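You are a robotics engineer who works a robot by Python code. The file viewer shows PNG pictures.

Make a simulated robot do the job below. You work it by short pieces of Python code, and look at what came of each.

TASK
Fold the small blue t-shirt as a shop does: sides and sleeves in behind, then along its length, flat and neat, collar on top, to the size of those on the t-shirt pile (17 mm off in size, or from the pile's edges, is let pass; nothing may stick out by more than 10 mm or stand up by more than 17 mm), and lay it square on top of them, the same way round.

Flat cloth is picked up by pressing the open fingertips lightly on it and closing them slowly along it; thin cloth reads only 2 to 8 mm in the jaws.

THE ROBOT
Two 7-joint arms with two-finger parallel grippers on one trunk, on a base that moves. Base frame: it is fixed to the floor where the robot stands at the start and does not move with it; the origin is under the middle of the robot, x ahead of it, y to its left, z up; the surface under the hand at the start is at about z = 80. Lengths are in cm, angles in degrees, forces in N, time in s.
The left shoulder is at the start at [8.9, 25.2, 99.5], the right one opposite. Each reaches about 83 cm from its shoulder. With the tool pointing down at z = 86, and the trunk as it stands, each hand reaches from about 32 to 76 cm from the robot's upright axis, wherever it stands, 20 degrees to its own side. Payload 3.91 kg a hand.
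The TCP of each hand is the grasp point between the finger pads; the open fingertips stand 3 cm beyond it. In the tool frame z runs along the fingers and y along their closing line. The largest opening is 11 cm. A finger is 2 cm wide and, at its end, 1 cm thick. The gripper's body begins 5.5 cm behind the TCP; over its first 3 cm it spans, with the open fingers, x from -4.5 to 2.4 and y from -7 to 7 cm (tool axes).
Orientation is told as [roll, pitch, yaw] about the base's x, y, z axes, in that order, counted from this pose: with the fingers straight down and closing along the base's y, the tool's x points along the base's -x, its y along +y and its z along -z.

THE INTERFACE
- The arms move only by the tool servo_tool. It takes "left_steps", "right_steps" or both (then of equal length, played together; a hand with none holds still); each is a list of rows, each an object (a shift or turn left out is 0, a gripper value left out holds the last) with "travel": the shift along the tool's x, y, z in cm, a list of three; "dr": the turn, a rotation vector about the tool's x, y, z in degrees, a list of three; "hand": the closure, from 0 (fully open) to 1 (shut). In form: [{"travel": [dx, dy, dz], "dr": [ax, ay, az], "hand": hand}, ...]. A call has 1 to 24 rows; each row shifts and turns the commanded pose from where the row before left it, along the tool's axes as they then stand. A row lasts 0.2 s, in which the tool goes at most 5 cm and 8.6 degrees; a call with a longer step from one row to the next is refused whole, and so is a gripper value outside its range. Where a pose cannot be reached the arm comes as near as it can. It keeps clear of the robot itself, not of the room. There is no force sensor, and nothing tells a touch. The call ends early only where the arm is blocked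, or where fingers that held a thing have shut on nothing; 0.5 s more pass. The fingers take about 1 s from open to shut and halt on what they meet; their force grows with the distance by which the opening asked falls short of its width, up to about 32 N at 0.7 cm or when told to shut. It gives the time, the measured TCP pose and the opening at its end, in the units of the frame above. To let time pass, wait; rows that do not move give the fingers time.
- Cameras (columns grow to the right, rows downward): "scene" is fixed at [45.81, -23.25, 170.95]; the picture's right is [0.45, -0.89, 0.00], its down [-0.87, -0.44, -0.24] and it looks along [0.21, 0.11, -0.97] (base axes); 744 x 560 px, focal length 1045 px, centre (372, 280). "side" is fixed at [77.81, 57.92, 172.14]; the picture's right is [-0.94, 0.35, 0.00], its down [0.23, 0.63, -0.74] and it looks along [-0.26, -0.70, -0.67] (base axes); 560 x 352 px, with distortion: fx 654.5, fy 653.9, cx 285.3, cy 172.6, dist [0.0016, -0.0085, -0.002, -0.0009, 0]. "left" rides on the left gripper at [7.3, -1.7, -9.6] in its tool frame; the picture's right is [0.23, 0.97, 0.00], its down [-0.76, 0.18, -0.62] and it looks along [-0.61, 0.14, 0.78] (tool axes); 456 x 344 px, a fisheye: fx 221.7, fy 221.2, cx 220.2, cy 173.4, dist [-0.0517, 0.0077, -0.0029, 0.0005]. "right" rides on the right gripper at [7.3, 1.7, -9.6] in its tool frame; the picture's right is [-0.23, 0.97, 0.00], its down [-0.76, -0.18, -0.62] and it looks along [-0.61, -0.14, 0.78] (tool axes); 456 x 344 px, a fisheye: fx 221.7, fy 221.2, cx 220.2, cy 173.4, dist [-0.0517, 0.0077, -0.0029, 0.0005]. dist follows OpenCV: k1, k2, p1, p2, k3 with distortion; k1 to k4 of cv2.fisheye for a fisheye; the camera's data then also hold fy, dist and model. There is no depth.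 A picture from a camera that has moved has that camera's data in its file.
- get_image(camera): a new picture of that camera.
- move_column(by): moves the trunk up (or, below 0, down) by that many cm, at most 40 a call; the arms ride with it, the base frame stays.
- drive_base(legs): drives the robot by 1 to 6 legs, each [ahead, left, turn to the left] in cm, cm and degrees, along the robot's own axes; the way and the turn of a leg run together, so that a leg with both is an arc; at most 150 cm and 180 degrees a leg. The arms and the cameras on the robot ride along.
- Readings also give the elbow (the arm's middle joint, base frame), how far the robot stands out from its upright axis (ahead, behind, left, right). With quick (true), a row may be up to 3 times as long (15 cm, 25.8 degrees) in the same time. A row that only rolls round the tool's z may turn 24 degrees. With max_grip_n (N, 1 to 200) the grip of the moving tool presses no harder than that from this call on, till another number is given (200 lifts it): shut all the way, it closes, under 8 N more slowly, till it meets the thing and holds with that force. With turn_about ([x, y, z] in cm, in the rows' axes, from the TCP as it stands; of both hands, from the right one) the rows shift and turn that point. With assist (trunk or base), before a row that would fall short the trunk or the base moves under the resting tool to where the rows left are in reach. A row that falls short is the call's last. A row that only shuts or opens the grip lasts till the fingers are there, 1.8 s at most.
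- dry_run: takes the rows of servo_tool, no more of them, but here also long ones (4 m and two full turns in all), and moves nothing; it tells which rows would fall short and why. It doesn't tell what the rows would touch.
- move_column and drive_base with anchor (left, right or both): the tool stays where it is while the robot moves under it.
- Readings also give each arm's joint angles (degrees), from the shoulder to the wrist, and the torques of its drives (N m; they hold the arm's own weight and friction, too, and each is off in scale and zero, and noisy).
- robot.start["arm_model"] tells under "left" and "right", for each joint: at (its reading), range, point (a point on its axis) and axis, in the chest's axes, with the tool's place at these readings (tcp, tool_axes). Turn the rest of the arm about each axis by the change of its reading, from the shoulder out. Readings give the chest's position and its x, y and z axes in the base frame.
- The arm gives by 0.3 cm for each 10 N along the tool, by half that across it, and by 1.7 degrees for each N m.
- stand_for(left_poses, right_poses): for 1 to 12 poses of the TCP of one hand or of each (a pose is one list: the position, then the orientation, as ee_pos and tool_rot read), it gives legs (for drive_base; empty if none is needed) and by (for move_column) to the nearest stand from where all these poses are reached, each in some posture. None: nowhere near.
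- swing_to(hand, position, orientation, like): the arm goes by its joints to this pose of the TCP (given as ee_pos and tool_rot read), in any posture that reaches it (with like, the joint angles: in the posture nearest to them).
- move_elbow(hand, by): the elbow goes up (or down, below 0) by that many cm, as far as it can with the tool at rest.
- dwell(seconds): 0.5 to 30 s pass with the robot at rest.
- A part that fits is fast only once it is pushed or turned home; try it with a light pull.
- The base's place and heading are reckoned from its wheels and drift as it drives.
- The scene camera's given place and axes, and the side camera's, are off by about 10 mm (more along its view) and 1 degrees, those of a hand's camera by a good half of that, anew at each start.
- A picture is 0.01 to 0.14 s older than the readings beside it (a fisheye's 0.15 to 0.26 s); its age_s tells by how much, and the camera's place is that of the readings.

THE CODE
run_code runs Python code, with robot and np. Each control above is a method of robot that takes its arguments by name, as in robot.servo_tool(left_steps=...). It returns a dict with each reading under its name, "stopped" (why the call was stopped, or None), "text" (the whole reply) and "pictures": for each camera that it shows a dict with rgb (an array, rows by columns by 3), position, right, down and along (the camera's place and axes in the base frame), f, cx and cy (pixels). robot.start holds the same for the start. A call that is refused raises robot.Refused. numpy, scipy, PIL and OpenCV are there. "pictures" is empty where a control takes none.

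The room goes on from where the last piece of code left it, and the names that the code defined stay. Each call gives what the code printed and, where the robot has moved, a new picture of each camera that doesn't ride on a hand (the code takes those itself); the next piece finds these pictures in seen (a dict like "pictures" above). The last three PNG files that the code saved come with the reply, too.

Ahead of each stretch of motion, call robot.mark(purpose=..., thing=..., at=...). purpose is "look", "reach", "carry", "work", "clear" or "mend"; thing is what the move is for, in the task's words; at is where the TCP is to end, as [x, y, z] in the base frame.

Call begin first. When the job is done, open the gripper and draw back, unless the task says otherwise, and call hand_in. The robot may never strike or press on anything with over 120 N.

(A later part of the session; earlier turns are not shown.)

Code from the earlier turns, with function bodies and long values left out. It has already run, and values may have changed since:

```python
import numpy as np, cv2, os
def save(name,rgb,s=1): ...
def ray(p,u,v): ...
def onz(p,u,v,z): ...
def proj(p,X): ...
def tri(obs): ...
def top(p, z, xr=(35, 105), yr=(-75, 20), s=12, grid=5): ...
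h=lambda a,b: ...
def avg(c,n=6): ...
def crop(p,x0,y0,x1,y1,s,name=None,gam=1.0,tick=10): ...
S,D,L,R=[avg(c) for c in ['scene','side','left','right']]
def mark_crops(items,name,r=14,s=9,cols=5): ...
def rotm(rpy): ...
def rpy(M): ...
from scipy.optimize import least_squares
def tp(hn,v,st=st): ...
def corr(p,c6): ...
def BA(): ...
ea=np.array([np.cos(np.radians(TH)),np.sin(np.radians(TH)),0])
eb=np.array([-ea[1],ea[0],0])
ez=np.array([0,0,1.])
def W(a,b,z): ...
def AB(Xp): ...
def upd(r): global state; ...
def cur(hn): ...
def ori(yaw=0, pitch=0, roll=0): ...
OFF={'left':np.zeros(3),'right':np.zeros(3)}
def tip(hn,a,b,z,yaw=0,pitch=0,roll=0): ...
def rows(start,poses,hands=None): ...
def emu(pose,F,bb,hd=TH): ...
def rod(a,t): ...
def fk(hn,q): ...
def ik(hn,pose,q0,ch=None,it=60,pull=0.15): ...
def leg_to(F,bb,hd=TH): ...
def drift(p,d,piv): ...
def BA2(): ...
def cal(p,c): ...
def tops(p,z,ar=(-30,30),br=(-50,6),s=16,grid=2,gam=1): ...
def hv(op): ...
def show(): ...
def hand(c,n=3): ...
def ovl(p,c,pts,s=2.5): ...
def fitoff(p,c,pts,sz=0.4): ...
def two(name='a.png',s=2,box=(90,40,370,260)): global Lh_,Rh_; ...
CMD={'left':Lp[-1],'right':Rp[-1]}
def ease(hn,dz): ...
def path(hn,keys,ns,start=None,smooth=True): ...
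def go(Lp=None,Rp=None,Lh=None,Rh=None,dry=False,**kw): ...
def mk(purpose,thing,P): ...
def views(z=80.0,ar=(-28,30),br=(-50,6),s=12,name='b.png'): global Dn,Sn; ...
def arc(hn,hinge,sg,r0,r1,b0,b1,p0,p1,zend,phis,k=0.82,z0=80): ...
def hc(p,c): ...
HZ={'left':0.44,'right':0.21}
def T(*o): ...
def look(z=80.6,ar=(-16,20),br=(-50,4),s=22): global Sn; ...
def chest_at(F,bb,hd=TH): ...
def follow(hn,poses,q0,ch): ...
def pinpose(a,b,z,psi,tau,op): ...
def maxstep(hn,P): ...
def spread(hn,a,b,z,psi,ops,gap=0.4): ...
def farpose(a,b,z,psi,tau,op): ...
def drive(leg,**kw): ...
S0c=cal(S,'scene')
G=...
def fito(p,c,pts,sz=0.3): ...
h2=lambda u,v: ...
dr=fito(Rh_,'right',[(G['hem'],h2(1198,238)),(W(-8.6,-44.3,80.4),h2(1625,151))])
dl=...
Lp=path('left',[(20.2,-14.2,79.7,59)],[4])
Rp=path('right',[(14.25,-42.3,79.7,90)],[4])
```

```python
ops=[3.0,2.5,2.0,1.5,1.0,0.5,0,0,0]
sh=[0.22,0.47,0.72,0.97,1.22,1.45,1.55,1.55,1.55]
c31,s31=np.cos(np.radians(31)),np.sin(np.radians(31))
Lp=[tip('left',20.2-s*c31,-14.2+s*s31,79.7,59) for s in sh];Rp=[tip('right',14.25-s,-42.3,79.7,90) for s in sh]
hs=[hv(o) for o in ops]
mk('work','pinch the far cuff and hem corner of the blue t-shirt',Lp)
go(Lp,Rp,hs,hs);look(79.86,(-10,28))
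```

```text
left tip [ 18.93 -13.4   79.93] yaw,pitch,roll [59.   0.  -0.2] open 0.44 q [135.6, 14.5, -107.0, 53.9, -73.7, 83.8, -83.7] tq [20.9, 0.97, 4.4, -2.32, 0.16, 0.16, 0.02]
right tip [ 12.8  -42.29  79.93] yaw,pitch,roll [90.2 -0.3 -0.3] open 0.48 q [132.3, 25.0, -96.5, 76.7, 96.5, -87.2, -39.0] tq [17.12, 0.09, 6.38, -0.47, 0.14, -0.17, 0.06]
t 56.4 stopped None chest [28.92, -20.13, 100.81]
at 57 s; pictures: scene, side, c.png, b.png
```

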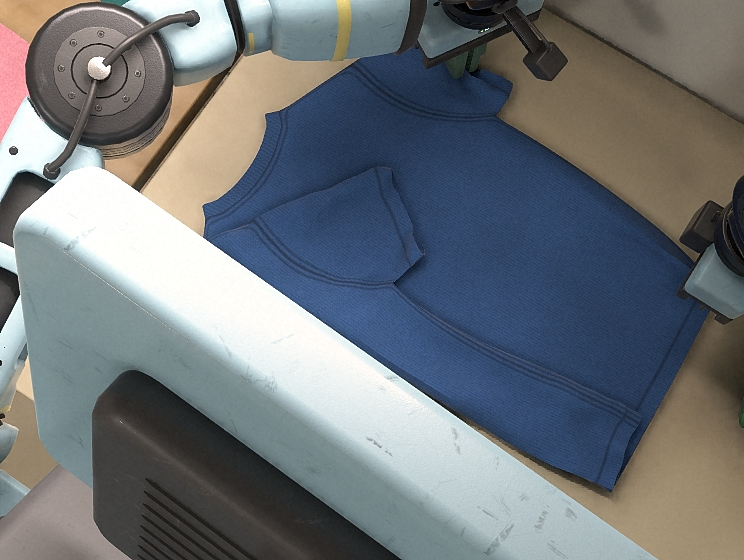

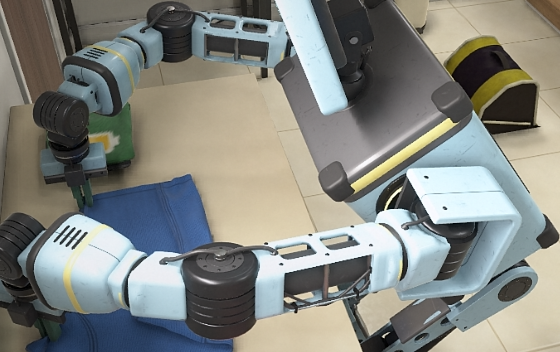

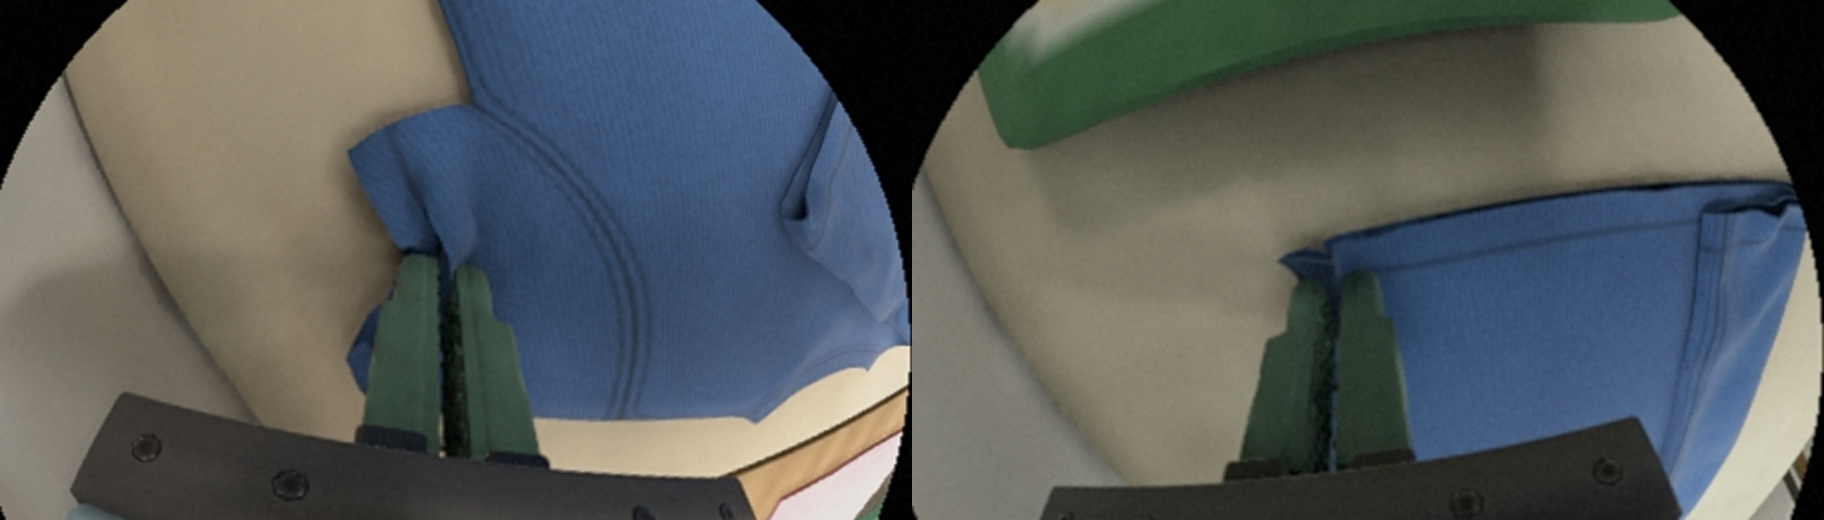

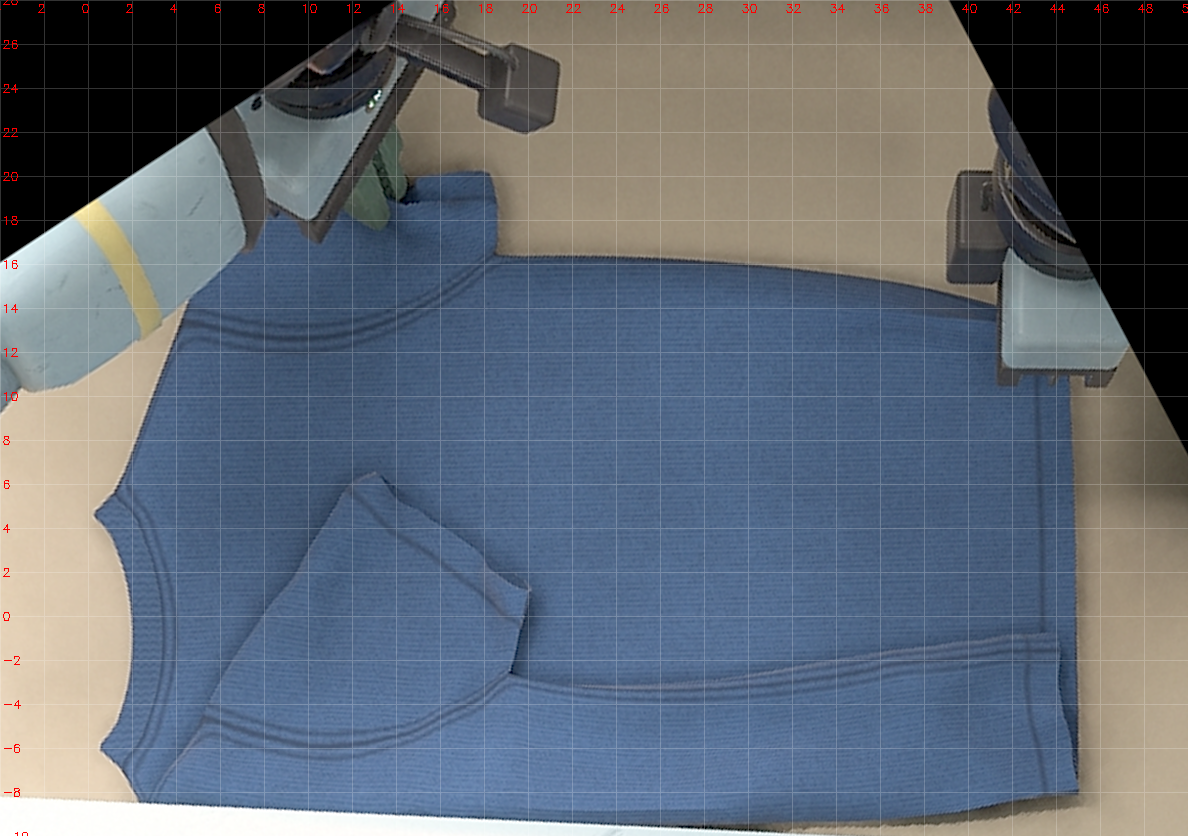

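```python
Lp=path('left',[(17.4,-13.4,83.3,66,0,-4),(13,-13.3,85.5,80,0,-11),(8,-13.3,85.6,97,0,-19),(3.0,-13.3,84.2,114,0,-25)],[3,4,4,4])
Rp=path('right',[(12.2,-42.3,81.7,90,0,-5),(10.9,-42.3,82.6,90,0,-14),(9.3,-42.3,82.8,90,0,-23),(7.8,-42.3,82.6,90,0,-31)],[3,4,4,4])
print(maxstep('left',Lp))
t=go(Lp,Rp,dry=True)
if 'every row' in t:
    mk('work','fold the far side and sleeve of the blue t-shirt in',Lp)
    go(Lp,Rp);look(80.6,(-10,22))
```

```text
(np.float64(1.47), np.float64(4.84))
every row is in reach
left tip [  2.99 -13.37  84.32] yaw,pitch,roll [113.9   0.  -25.2] open 0.41 q [151.1, 30.9, -109.7, 119.4, -98.0, 82.9, 21.3] tq [16.2, -0.67, 6.37, -3.66, -0.32, 0.19, 0.06]
right tip [  7.83 -42.28  82.68] yaw,pitch,roll [ 90.   -0.3 -31. ] open 0.48 q [139.0, 38.5, -101.9, 117.9, 66.3, -76.6, -6.4] tq [15.2, -0.34, 8.13, -1.39, -0.4, 0.08, 0.02]
t 59.9 stopped None chest [28.93, -20.17, 100.84]
at 60 s; pictures: scene, side, c.png, b.png
```

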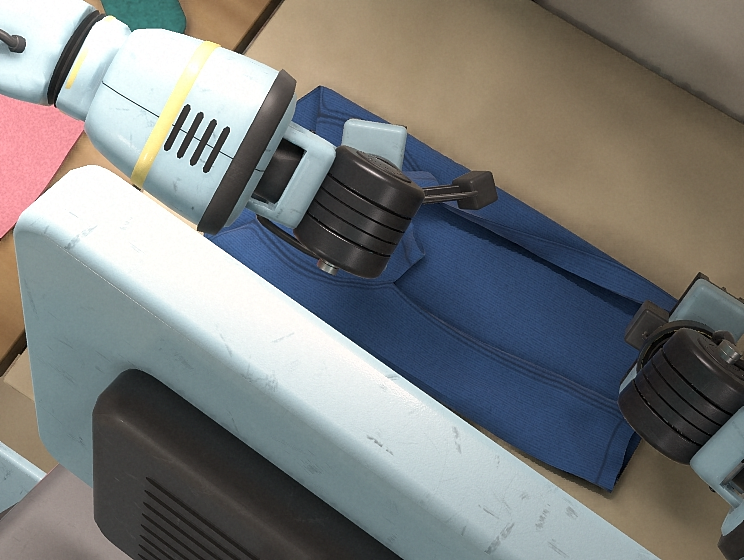

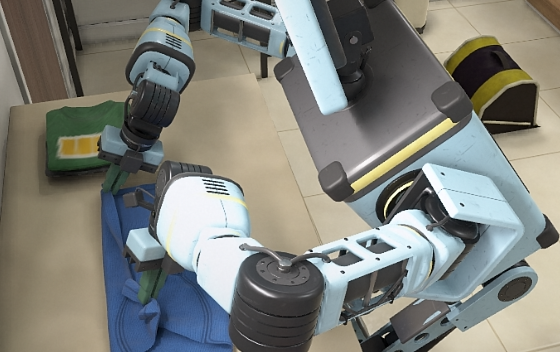

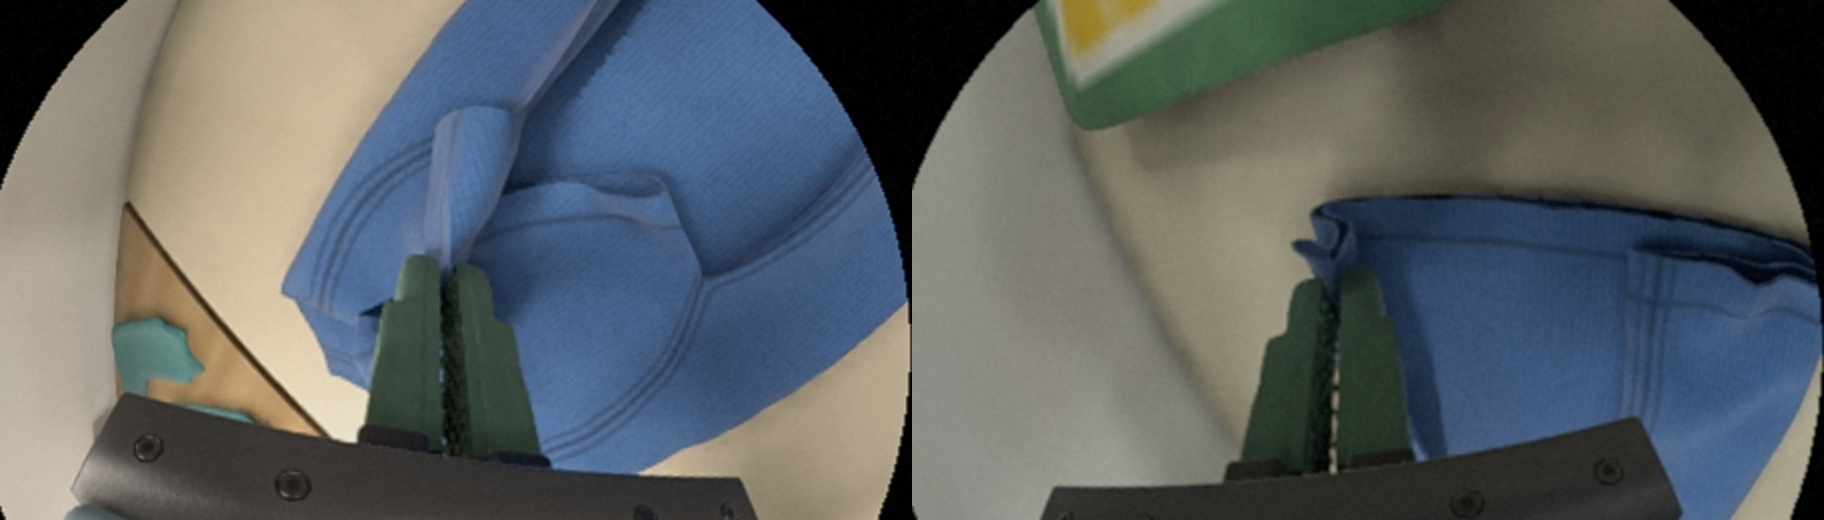

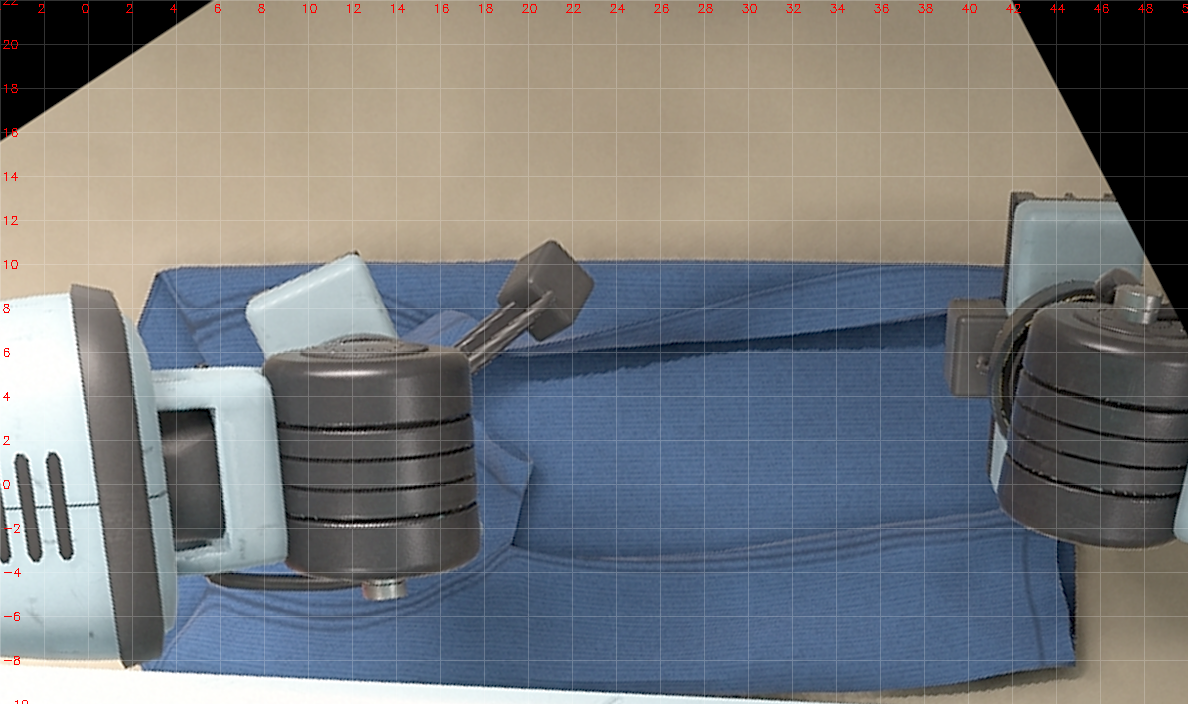

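```python
Lp=path('left',[(0.0,-13.3,82.9,121,0,-27)],[6]);Rp=path('right',[(6.4,-42.4,82.0,90,0,-38)],[6])
t=go(Lp,Rp,dry=True)
if 'every row' in t:
    mk('work','far fold of the blue t-shirt',Lp)
    go(Lp,Rp);look(80.6,(-10,22))
```

```text
every row is in reach
left tip [  0.04 -13.39  82.99] yaw,pitch,roll [120.9  -0.1 -26.8] open 0.41 q [150.5, 28.7, -110.2, 124.1, -98.8, 86.6, 34.7] tq [14.68, -0.26, 6.57, -2.79, -0.22, 0.16, -0.01]
right tip [  6.48 -42.38  82.01] yaw,pitch,roll [ 90.   0. -38.] open 0.48 q [137.7, 39.9, -103.7, 125.5, 55.2, -78.4, 1.6] tq [14.89, -0.53, 7.62, -0.73, -0.57, -0.07, 0.02]
t 62.6 stopped None chest [28.96, -20.13, 100.84]
at 63 s; pictures: scene, side, c.png, b.png
```

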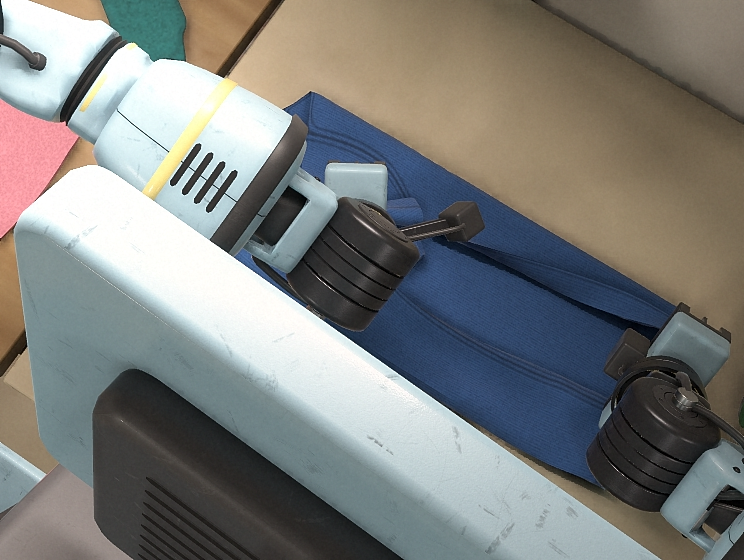

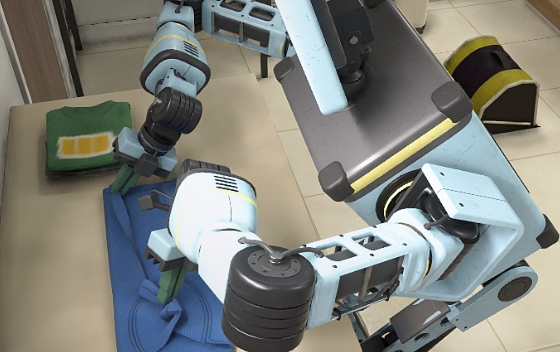

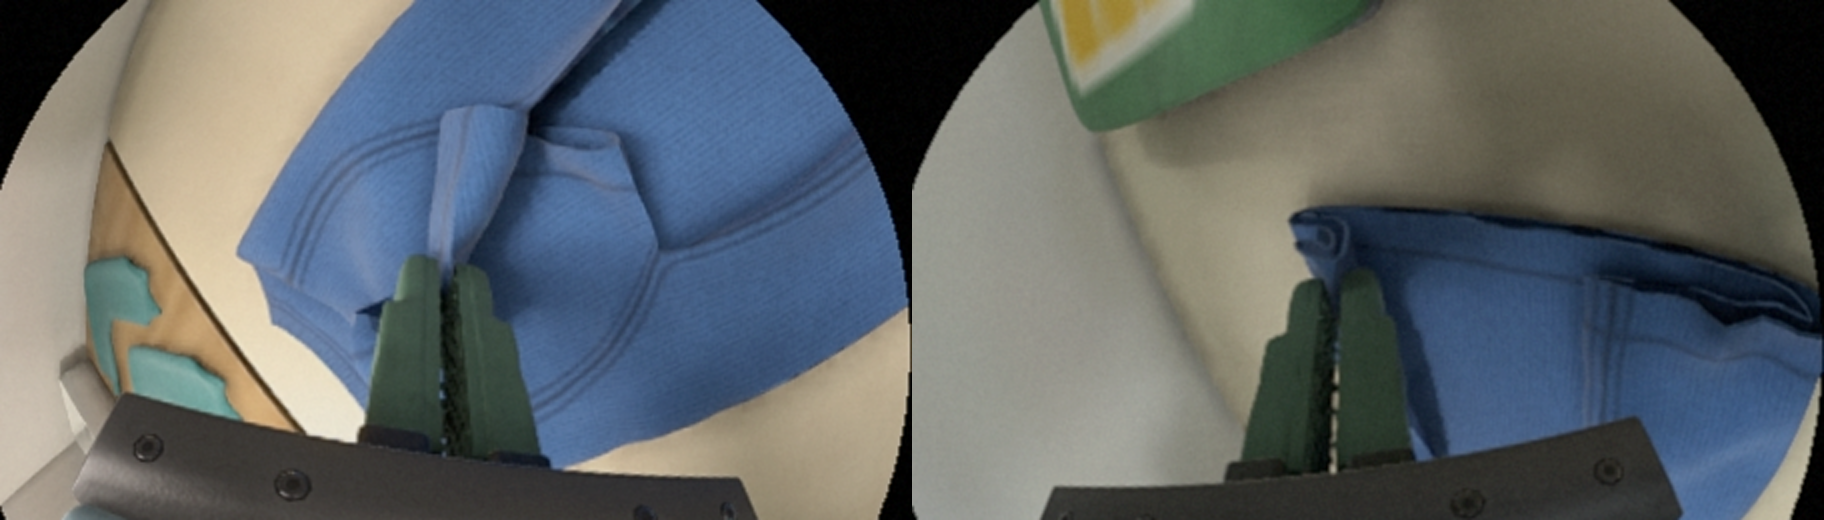

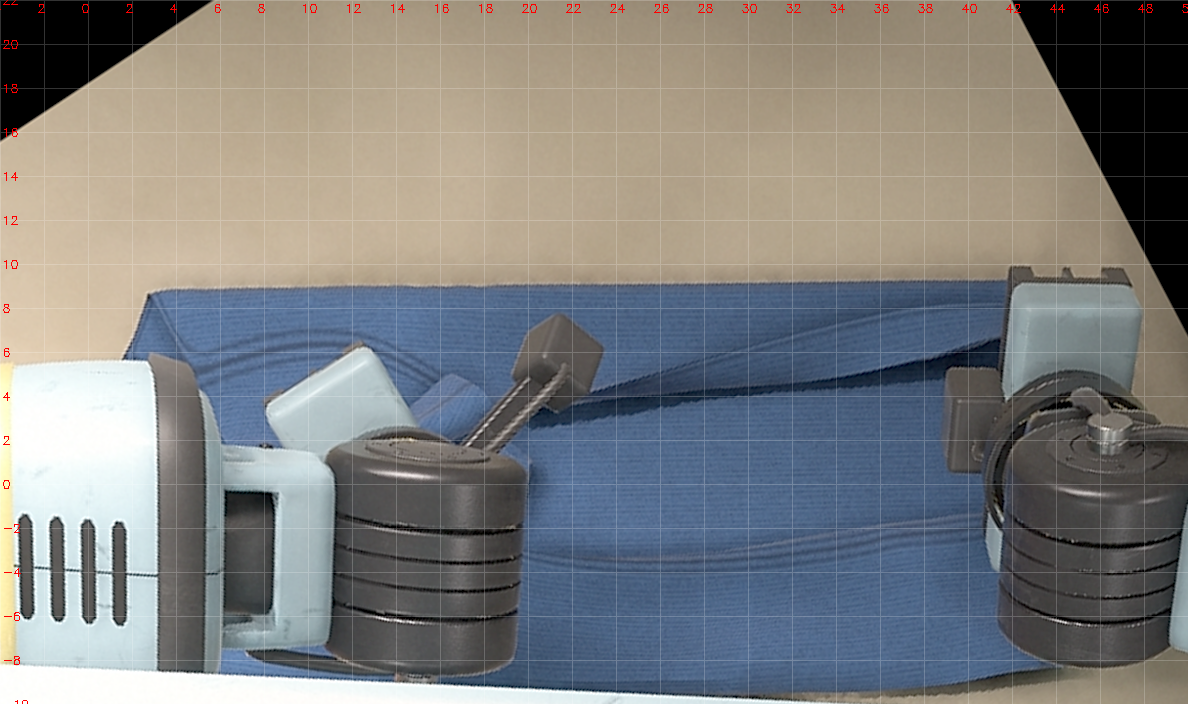

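```python
Lp=path('left',[farpose(1.6,-12.4,83.3,31,12,2.5),farpose(2.9,-11.7,82.4,31,-5,5),farpose(2.7,-11.8,81.3,31,-12,5)],[3,3,2])
Rp=path('right',[farpose(8.3,-42.4,82.7,0,18,2.5),farpose(9.9,-42.3,82.3,0,-4,5),farpose(9.5,-42.3,81.3,0,-12,5)],[3,3,2])
hs=[hv(o) for o in (1.2,2,2.8,3.8,4.6,5,5,5)]
print(maxstep('left',Lp),maxstep('right',Rp))
t=go(Lp,Rp,dry=True)
if 'every row' in t:
    mk('work','smooth the far cuff and hem corner of the blue t-shirt',Lp)
    go(Lp,Rp,hs,hs);look(80.6,(-10,22))
```

```text
(np.float64(0.48), np.float64(6.06)) (np.float64(0.56), np.float64(7.91))
every row is in reach
left tip [  0.23 -13.44  81.99] yaw,pitch,roll [121.2   0.3  11.8] open 5.0 q [139.6, 37.2, -101.4, 102.3, -68.2, 83.6, 3.7] tq [17.43, -0.03, 7.49, -2.08, 0.27, -0.17, 0.03]
right tip [  6.56 -42.33  81.95] yaw,pitch,roll [90.3 -0.3 12. ] open 5.0 q [135.0, 26.7, -97.5, 81.2, 108.3, -94.9, -36.4] tq [18.57, 0.3, 7.88, -0.59, 0.1, -0.03, 0.1]
t 64.8 stopped None chest [28.96, -20.14, 100.83]
at 65 s; pictures: scene, side, c.png, b.png
```

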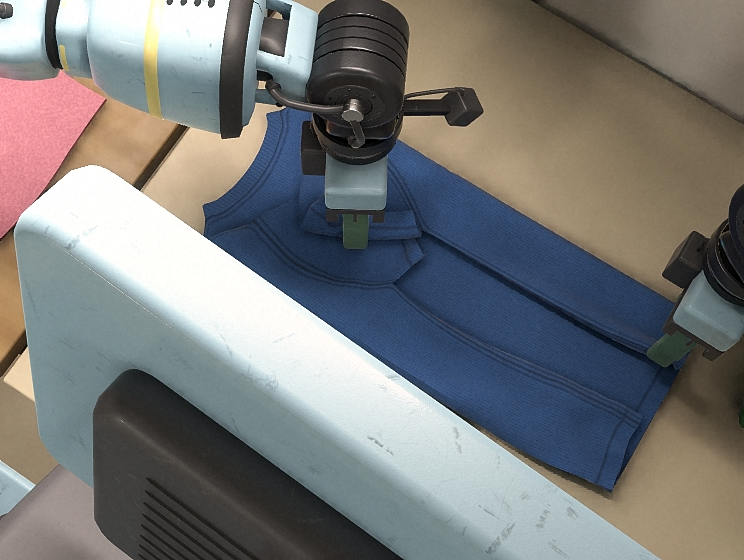

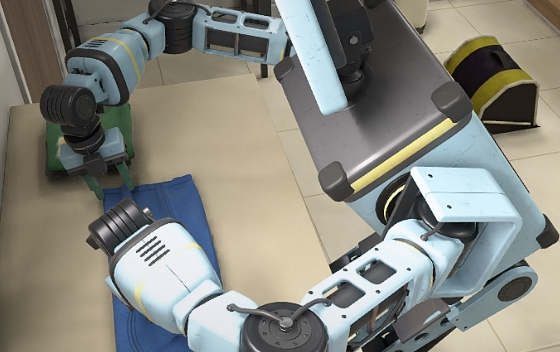

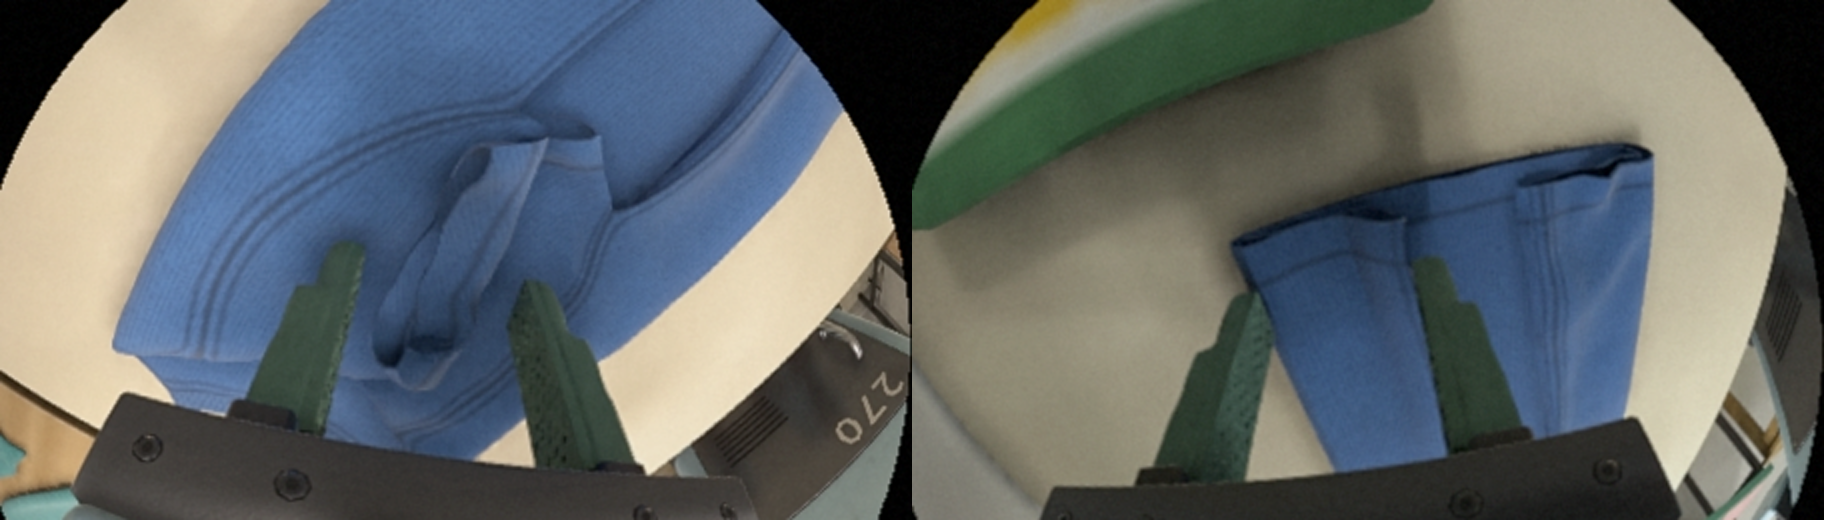

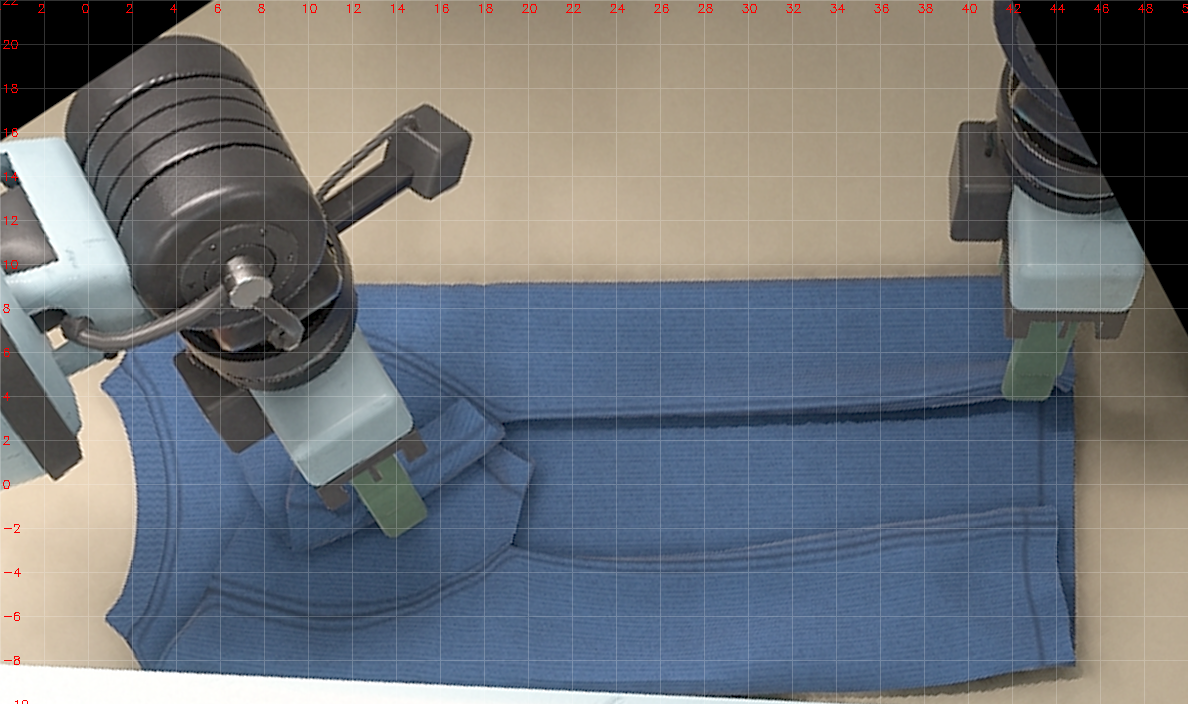

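```python
Lp=path('left',[farpose(1.5,-12.4,81.05,31,-12,5),farpose(-3.9,-15.0,81.05,31,-12,5)],[2,7])
Rp=path('right',[farpose(8.2,-42.3,81.0,0,-12,5),farpose(6.0,-42.3,80.7,0,-12,5),farpose(3.2,-42.3,80.6,0,-12,5)],[2,3,4])
t=go(Lp,Rp,dry=True)
if 'every row' in t:
    mk('work','smooth the far cuff and hem corner of the blue t-shirt',Lp)
    go(Lp,Rp);look(80.6,(-12,18))
```

```text
every row is in reach
left tip [ -6.37 -16.62  81.79] yaw,pitch,roll [121.2   0.3  11.7] open 5.0 q [141.3, 36.7, -101.5, 115.6, -68.5, 79.0, 16.6] tq [16.68, 0.31, 7.05, -1.92, 0.3, -0.12, 0.03]
right tip [  0.28 -42.27  81.19] yaw,pitch,roll [90.3 -0.3 11.9] open 5.0 q [135.5, 33.2, -97.6, 98.7, 108.4, -91.4, -25.9] tq [16.39, -0.03, 8.02, -0.73, 0.17, -0.06, 0.08]
t 67.0 stopped None chest [28.94, -20.14, 100.86]
at 67 s; pictures: scene, side, c.png, b.png
```

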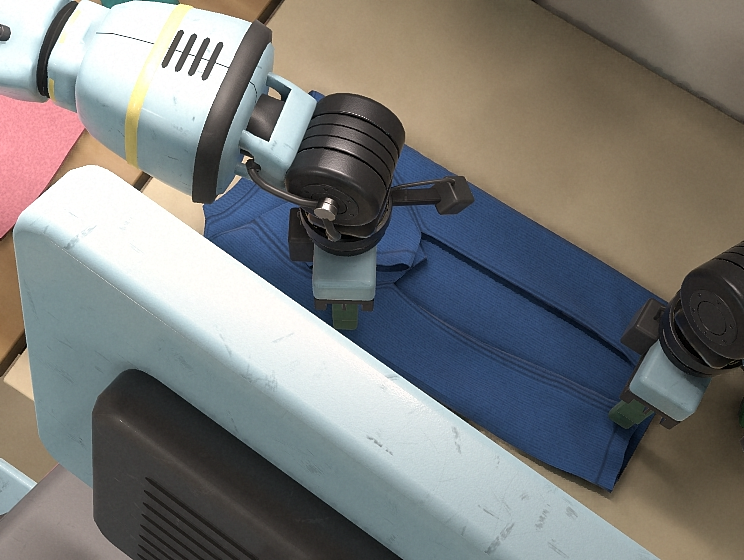

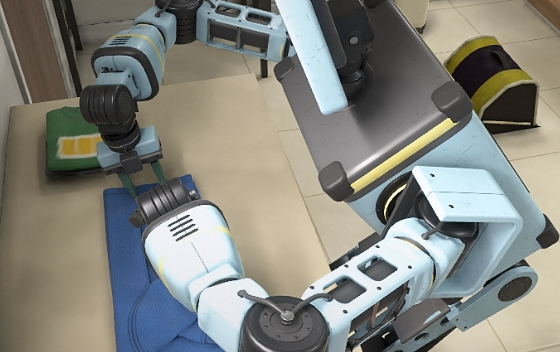

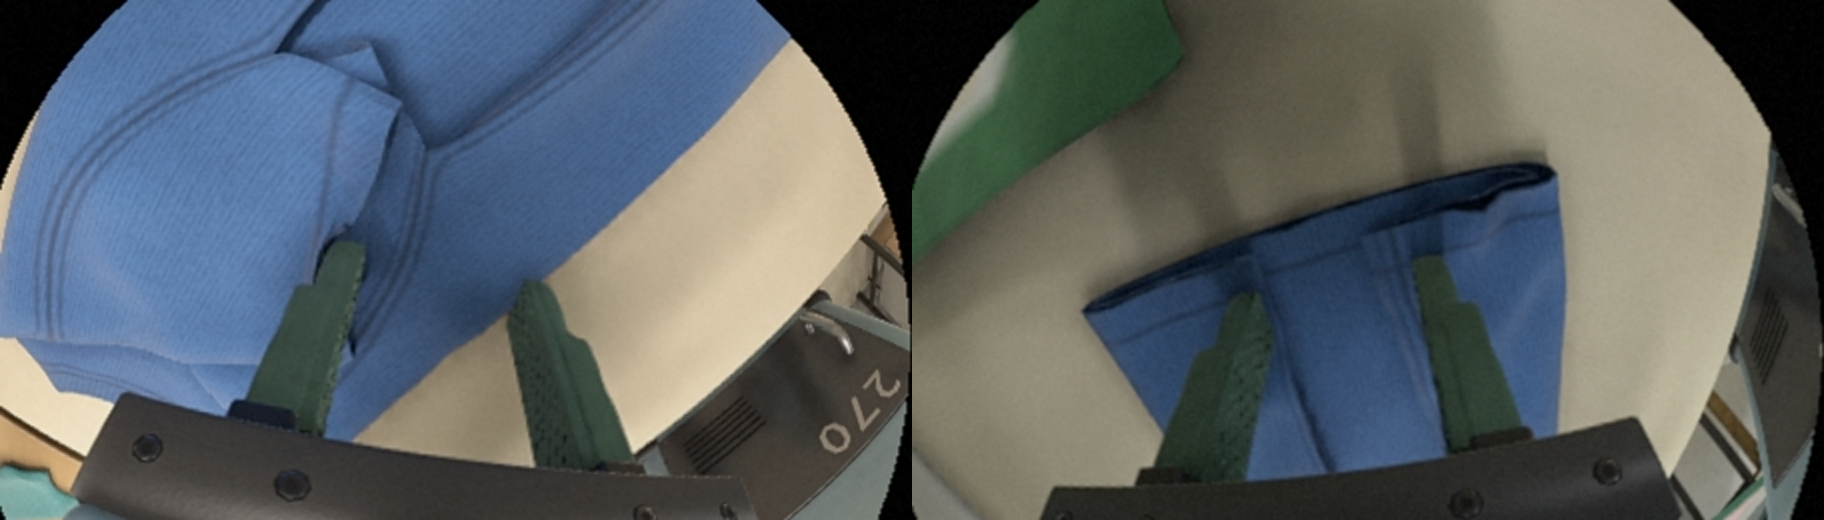

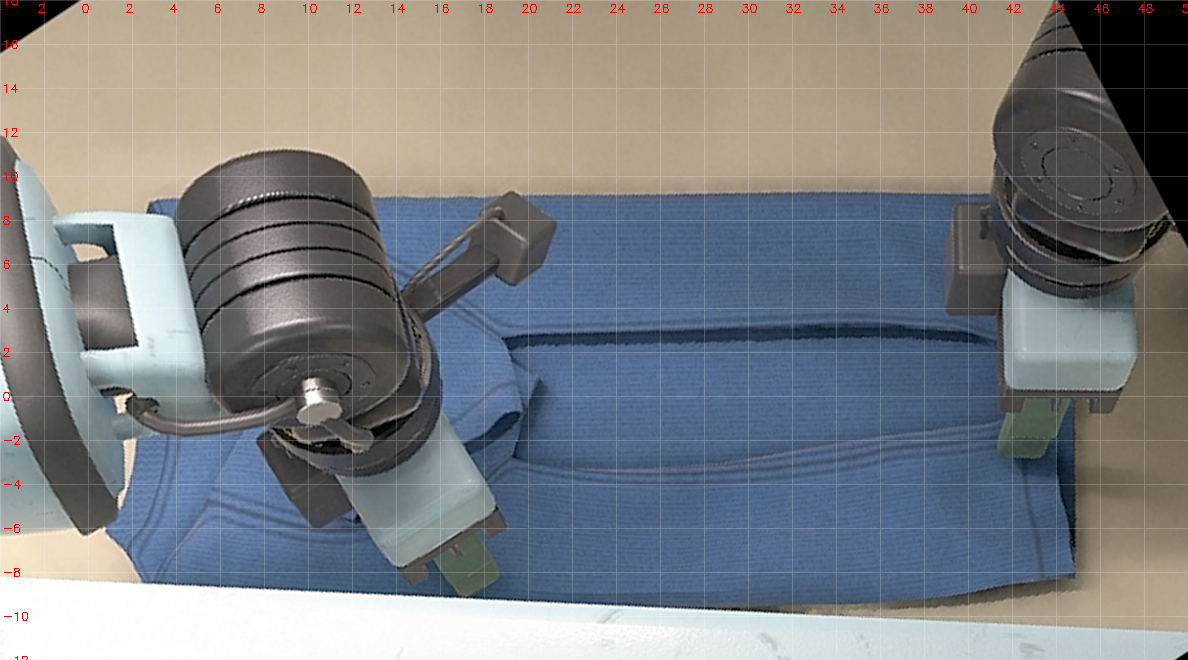

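```python
Lp=path('left',[(-5.6,-17.3,84.2,117,0,9),(-1.2,-25.5,84.2,96,0,1),(-0.15,-27,81.6,90,0,0),(-0.15,-27,80.4,90,0,0)],[2,4,3,2])
Rp=path('right',[(0,-42.5,84,82,0,9),(-3,-45,88,52,-5,3),(-5,-47,88,28,-9,0),(-5.5,-47.5,88,14,-11,0)],[2,4,3,2])
Lh=[hv(o) for o in (5,5,6.5,8,9.8,9.8,9.8,9.8,9.8,9.8,9.8)];Rh=[hv(5)]*3+[hv(4)]*8
print(maxstep('left',Lp),maxstep('right',Rp))
t=go(Lp,Rp,dry=True)
if 'every row' in t:
    mk('work','narrow the folded blue t-shirt to the pile width',Lp)
    go(Lp,Rp,Lh,Rh)
    Lp=[CMD['left']]*4;go(Lp,None,[hv(o) for o in(9.2,8.6,8.0,7.4)]);look(80.6,(-12,18))
```

```text
(np.float64(2.88), np.float64(6.64)) (np.float64(1.76), np.float64(8.62))
every row is in reach
left tip [ -0.09 -27.11  80.5 ] yaw,pitch,roll [90.   0.2  0.2] open 9.8 q [139.0, 14.0, -100.7, 97.3, -78.0, 81.0, -8.8] tq [18.0, 2.08, 7.3, -2.04, 0.12, -0.1, -0.05]
right tip [ -5.52 -47.51  87.95] yaw,pitch,roll [ 13.9 -11.4   0.1] open 4.0 q [149.2, 53.0, -96.0, 130.6, 98.7, -85.4, 63.3] tq [11.81, -2.07, 7.22, -2.53, -0.15, 0.16, 0.04]
t 69.8 stopped None chest [28.96, -20.13, 100.85]
left tip [ -0.1  -27.09  80.51] yaw,pitch,roll [90.   0.1 -0.1] open 7.29 q [139.1, 14.0, -100.7, 97.4, -78.2, 81.0, -8.5] tq [18.16, 1.49, 7.61, -2.38, 0.18, 0.04, -0.03]
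right tip [ -5.5  -47.51  88.02] yaw,pitch,roll [ 14.1 -11.3   0.1] open 4.0 q [149.2, 52.9, -96.0, 130.5, 98.8, -85.4, 63.1] tq [11.89, -2.08, 6.87, -2.26, -0.11, 0.09, 0.06]
t 71.6 stopped None chest [28.95, -20.13, 100.85]
at 72 s; pictures: scene, side, c.png, b.png
```

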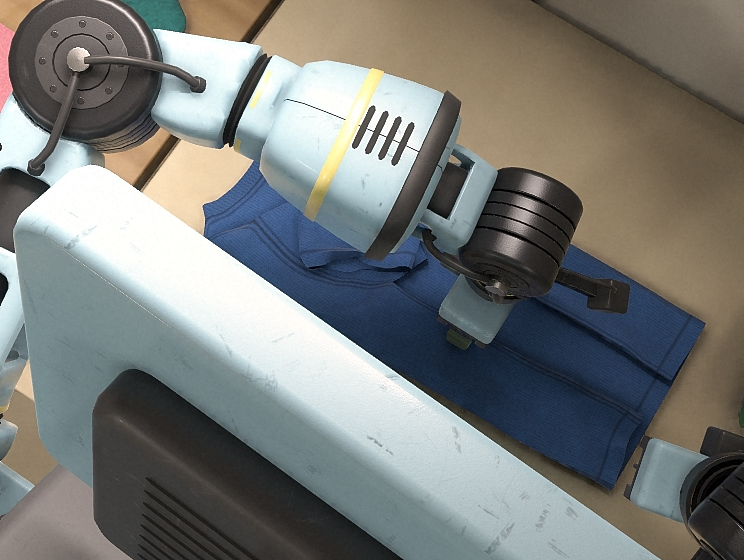

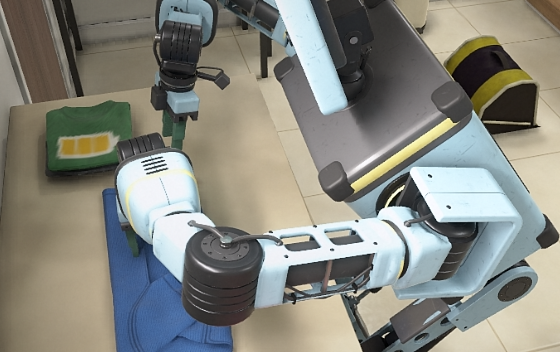

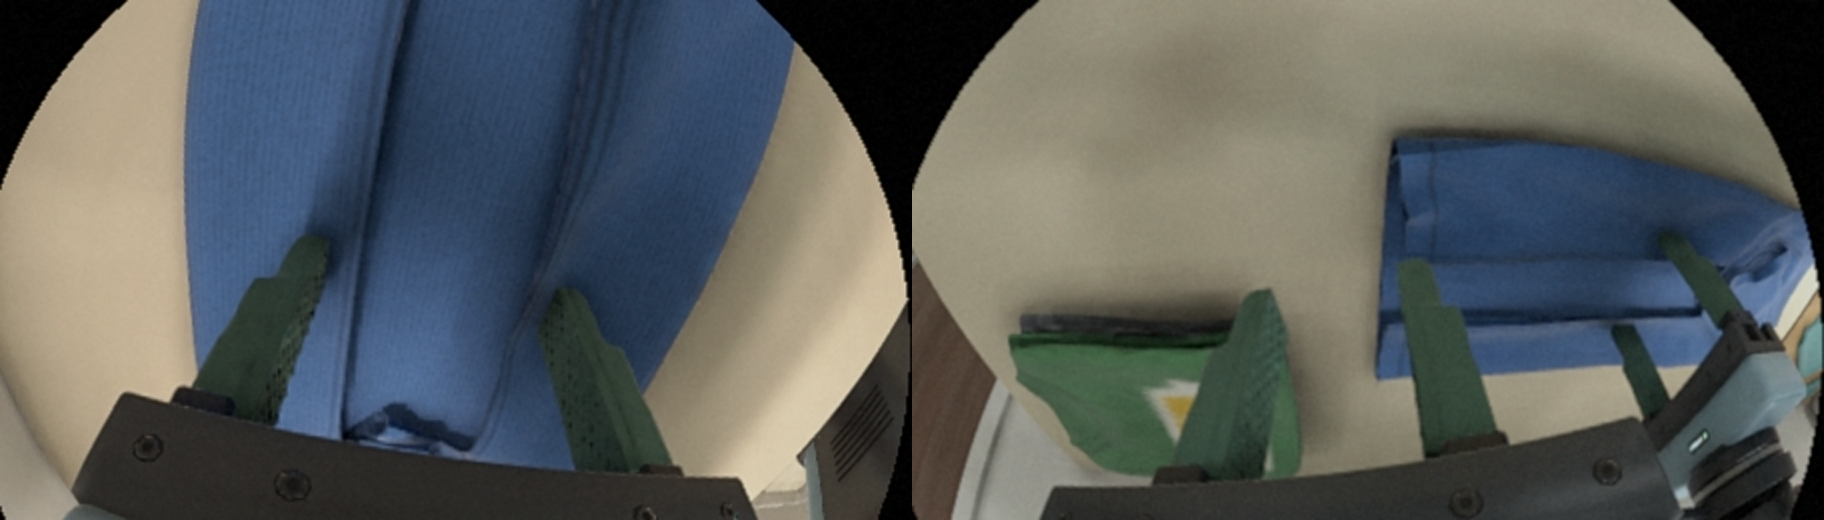

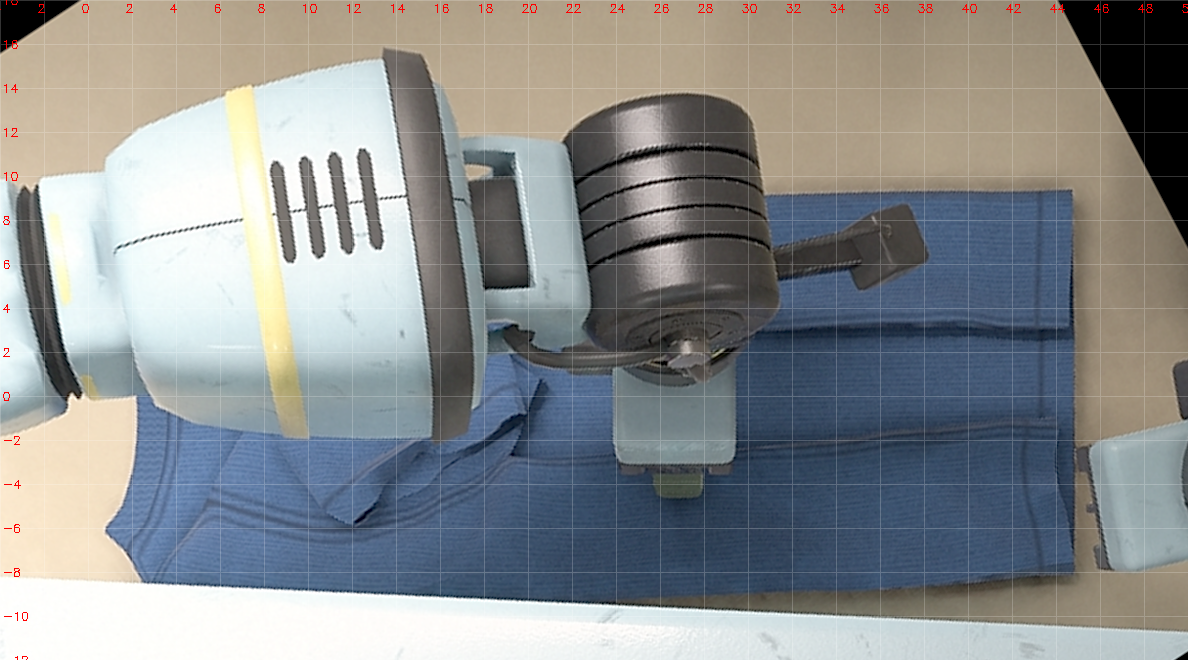

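```python
def shifted(P,dF,db): return [(p-dF*ea-db*eb,M) for p,M in P]
def keysP(hn,keys): return [tip(hn,*k) for k in keys]
LK=[(2,-32,87,130,0,0),(6.8,-42,85,180,-3,0),(6.8,-42,80,180,-3,0),(6.7,-36,89,180,-3,5),(6.5,-24,92,180,-3,12),(6.3,-13,88,180,-3,20),(6.2,-7.5,83.5,180,-3,25),(6.2,-2,82,180,-3,-10),(6.2,-3,80,180,-3,0)]
RK=[(-5.6,-46,87,5,-12,0),(-5.6,-42,85,0,-12,0),(-5.6,-42,80,0,-12,0),(-5.8,-36,89,0,-12,-5),(-6,-24,92,0,-12,-12),(-6.2,-13,88,0,-12,-20),(-6.4,-7.5,83.5,0,-12,-25),(-6.4,-2,82,0,-12,10),(-6.4,-3,80,0,-12,0)]
for dF,db in((0,0),(0,4),(3,4),(3,8),(0,10)):
    print(dF,db,end=' ');go(shifted(keysP('left',LK),dF,db),shifted(keysP('right',RK),dF,db),dry=True)
```

```text
0 0 left hand would fall short: row 2, 3, 4 (row 2: the arm would meet the robot's body; short by 3.2 cm and 14.0 degrees; another posture of the arm reaches the last pose; with assist the robot looks for a place from which the rows are in reach)
right hand would fall short: row 6, 7, 8, 9 (row 6: the arm would meet the robot's body; short by 6.8 cm and 5.0 degrees; no clear posture reaches the last pose from here; it does with the base 0.0 cm ahead and 10.0 to the left and the trunk moved by -15.0; with assist the robot looks for a place from which the rows are in reach)
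0 4 left hand would fall short: row 2, 3, 4 (row 2: the arm would meet the robot's body; short by 6.9 cm and 31.0 degrees; another posture of the arm reaches the last pose; with assist the robot looks for a place from which the rows are in reach)
right hand would fall short: row 6, 7, 8, 9 (row 6: the arm would meet the robot's body; short by 3.5 cm and 2.0 degrees; no clear posture reaches the last pose from here; it does with the base 7.1 cm ahead and 7.1 to the left; it does with the tool turned by [18.0, -23.0, 4.0] degrees about the base axes; with assist the robot looks for a place from which the rows are in reach)
3 4 left hand would fall short: row 2, 3, 4 (row 2: the arm would meet the robot's body; short by 5.7 cm and 25.0 degrees; another posture of the arm reaches the last pose; with assist the robot looks for a place from which the rows are in reach)
right hand would fall short: row 6, 7, 8, 9 (row 6: the arm would meet the robot's body; short by 3.5 cm and 2.0 degrees; no clear posture reaches the last pose from here; it does with the base 7.1 cm ahead and 7.1 to the left; it does with the tool turned by [29.0, -3.0, 6.0] degrees about the base axes; with assist the robot looks for a place from which the rows are in reach)
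3 8 left hand would fall short: row 2, 3, 4 (row 2: the arm would meet the robot's body; short by 9.5 cm and 41.0 degrees; another posture of the arm reaches the last pose; with assist the robot looks for a place from which the rows are in reach)
right hand would fall short: row 7, 8, 9 (row 7: the arm would meet the robot's body; short by 7.6 cm and 5.0 degrees; the last pose is in reach with the trunk moved by 5.0 cm; with assist the robot looks for a place from which the rows are in reach)
0 10 left hand would fall short: row 1, 2, 3, 4, 5 (row 1: the arm would meet the robot's body; short by 1.1 cm and 3.0 degrees; another posture of the arm reaches the last pose; with assist the robot looks for a place from which the rows are in reach)
right hand would fall short: row 7, 8, 9 (row 7: the arm would meet the robot's body; short by 5.8 cm and 3.0 degrees; the last pose is in reach with the trunk moved by 10.0 cm; with assist the robot looks for a place from which the rows are in reach)
at 72 s; pictures: scene, side
```

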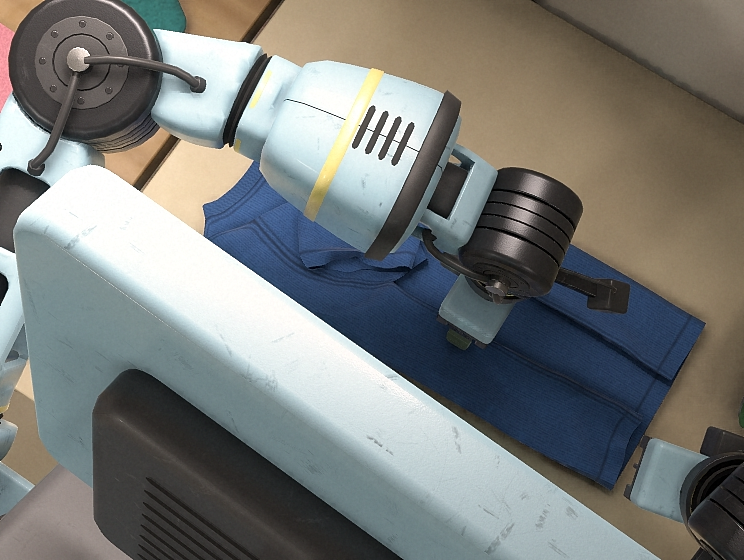

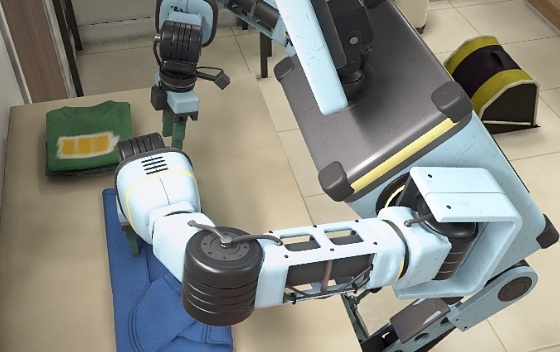

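```python
def dry_at(LKs,RKs,dF,db):
    a={}
    if LKs: a['left_steps']=rows(CMD['left'],shifted(keysP('left',LKs),dF,db))
    if RKs: a['right_steps']=rows(CMD['right'],shifted(keysP('right',RKs),dF,db))
    t=robot.dry_run(**a)['text'];print(dF,db,' | '.join(l[:130] for l in t.split('\n')))
for db in(-5,-8,-11):
    dry_at([(2,-27+db,87,130,0,0)]+LK[1:5],[(-5.6,-46+db,87,5,-12,0)]+RK[1:5],0,db)
for db in(14,17,20,23):
    dry_at([(6.5,-27+db,90,130,0,0),(6.5,-27+db,92,180,-3,10)]+LK[5:],[(-5.6,-44+db,90,0,-12,0),(-6,-27+db,92,0,-12,-10)]+RK[5:],0,db)
```

```text
0 -5 every row is in reach
0 -8 right hand would fall short: row 5 (row 5: the arm would meet the robot's body; short by 1.5 cm and 1.0 degrees; the last pose is 
0 -11 right hand would fall short: row 5 (row 5: the arm would meet the robot's body; short by 4.2 cm and 2.0 degrees; no clear posture 
0 14 right hand would fall short: row 4 (row 4: the arm would meet the robot's body; short by 2.3 cm and 2.0 degrees; the last pose is 
0 17 every row is in reach
0 20 every row is in reach
0 23 every row is in reach
at 72 s; pictures: scene, side
```

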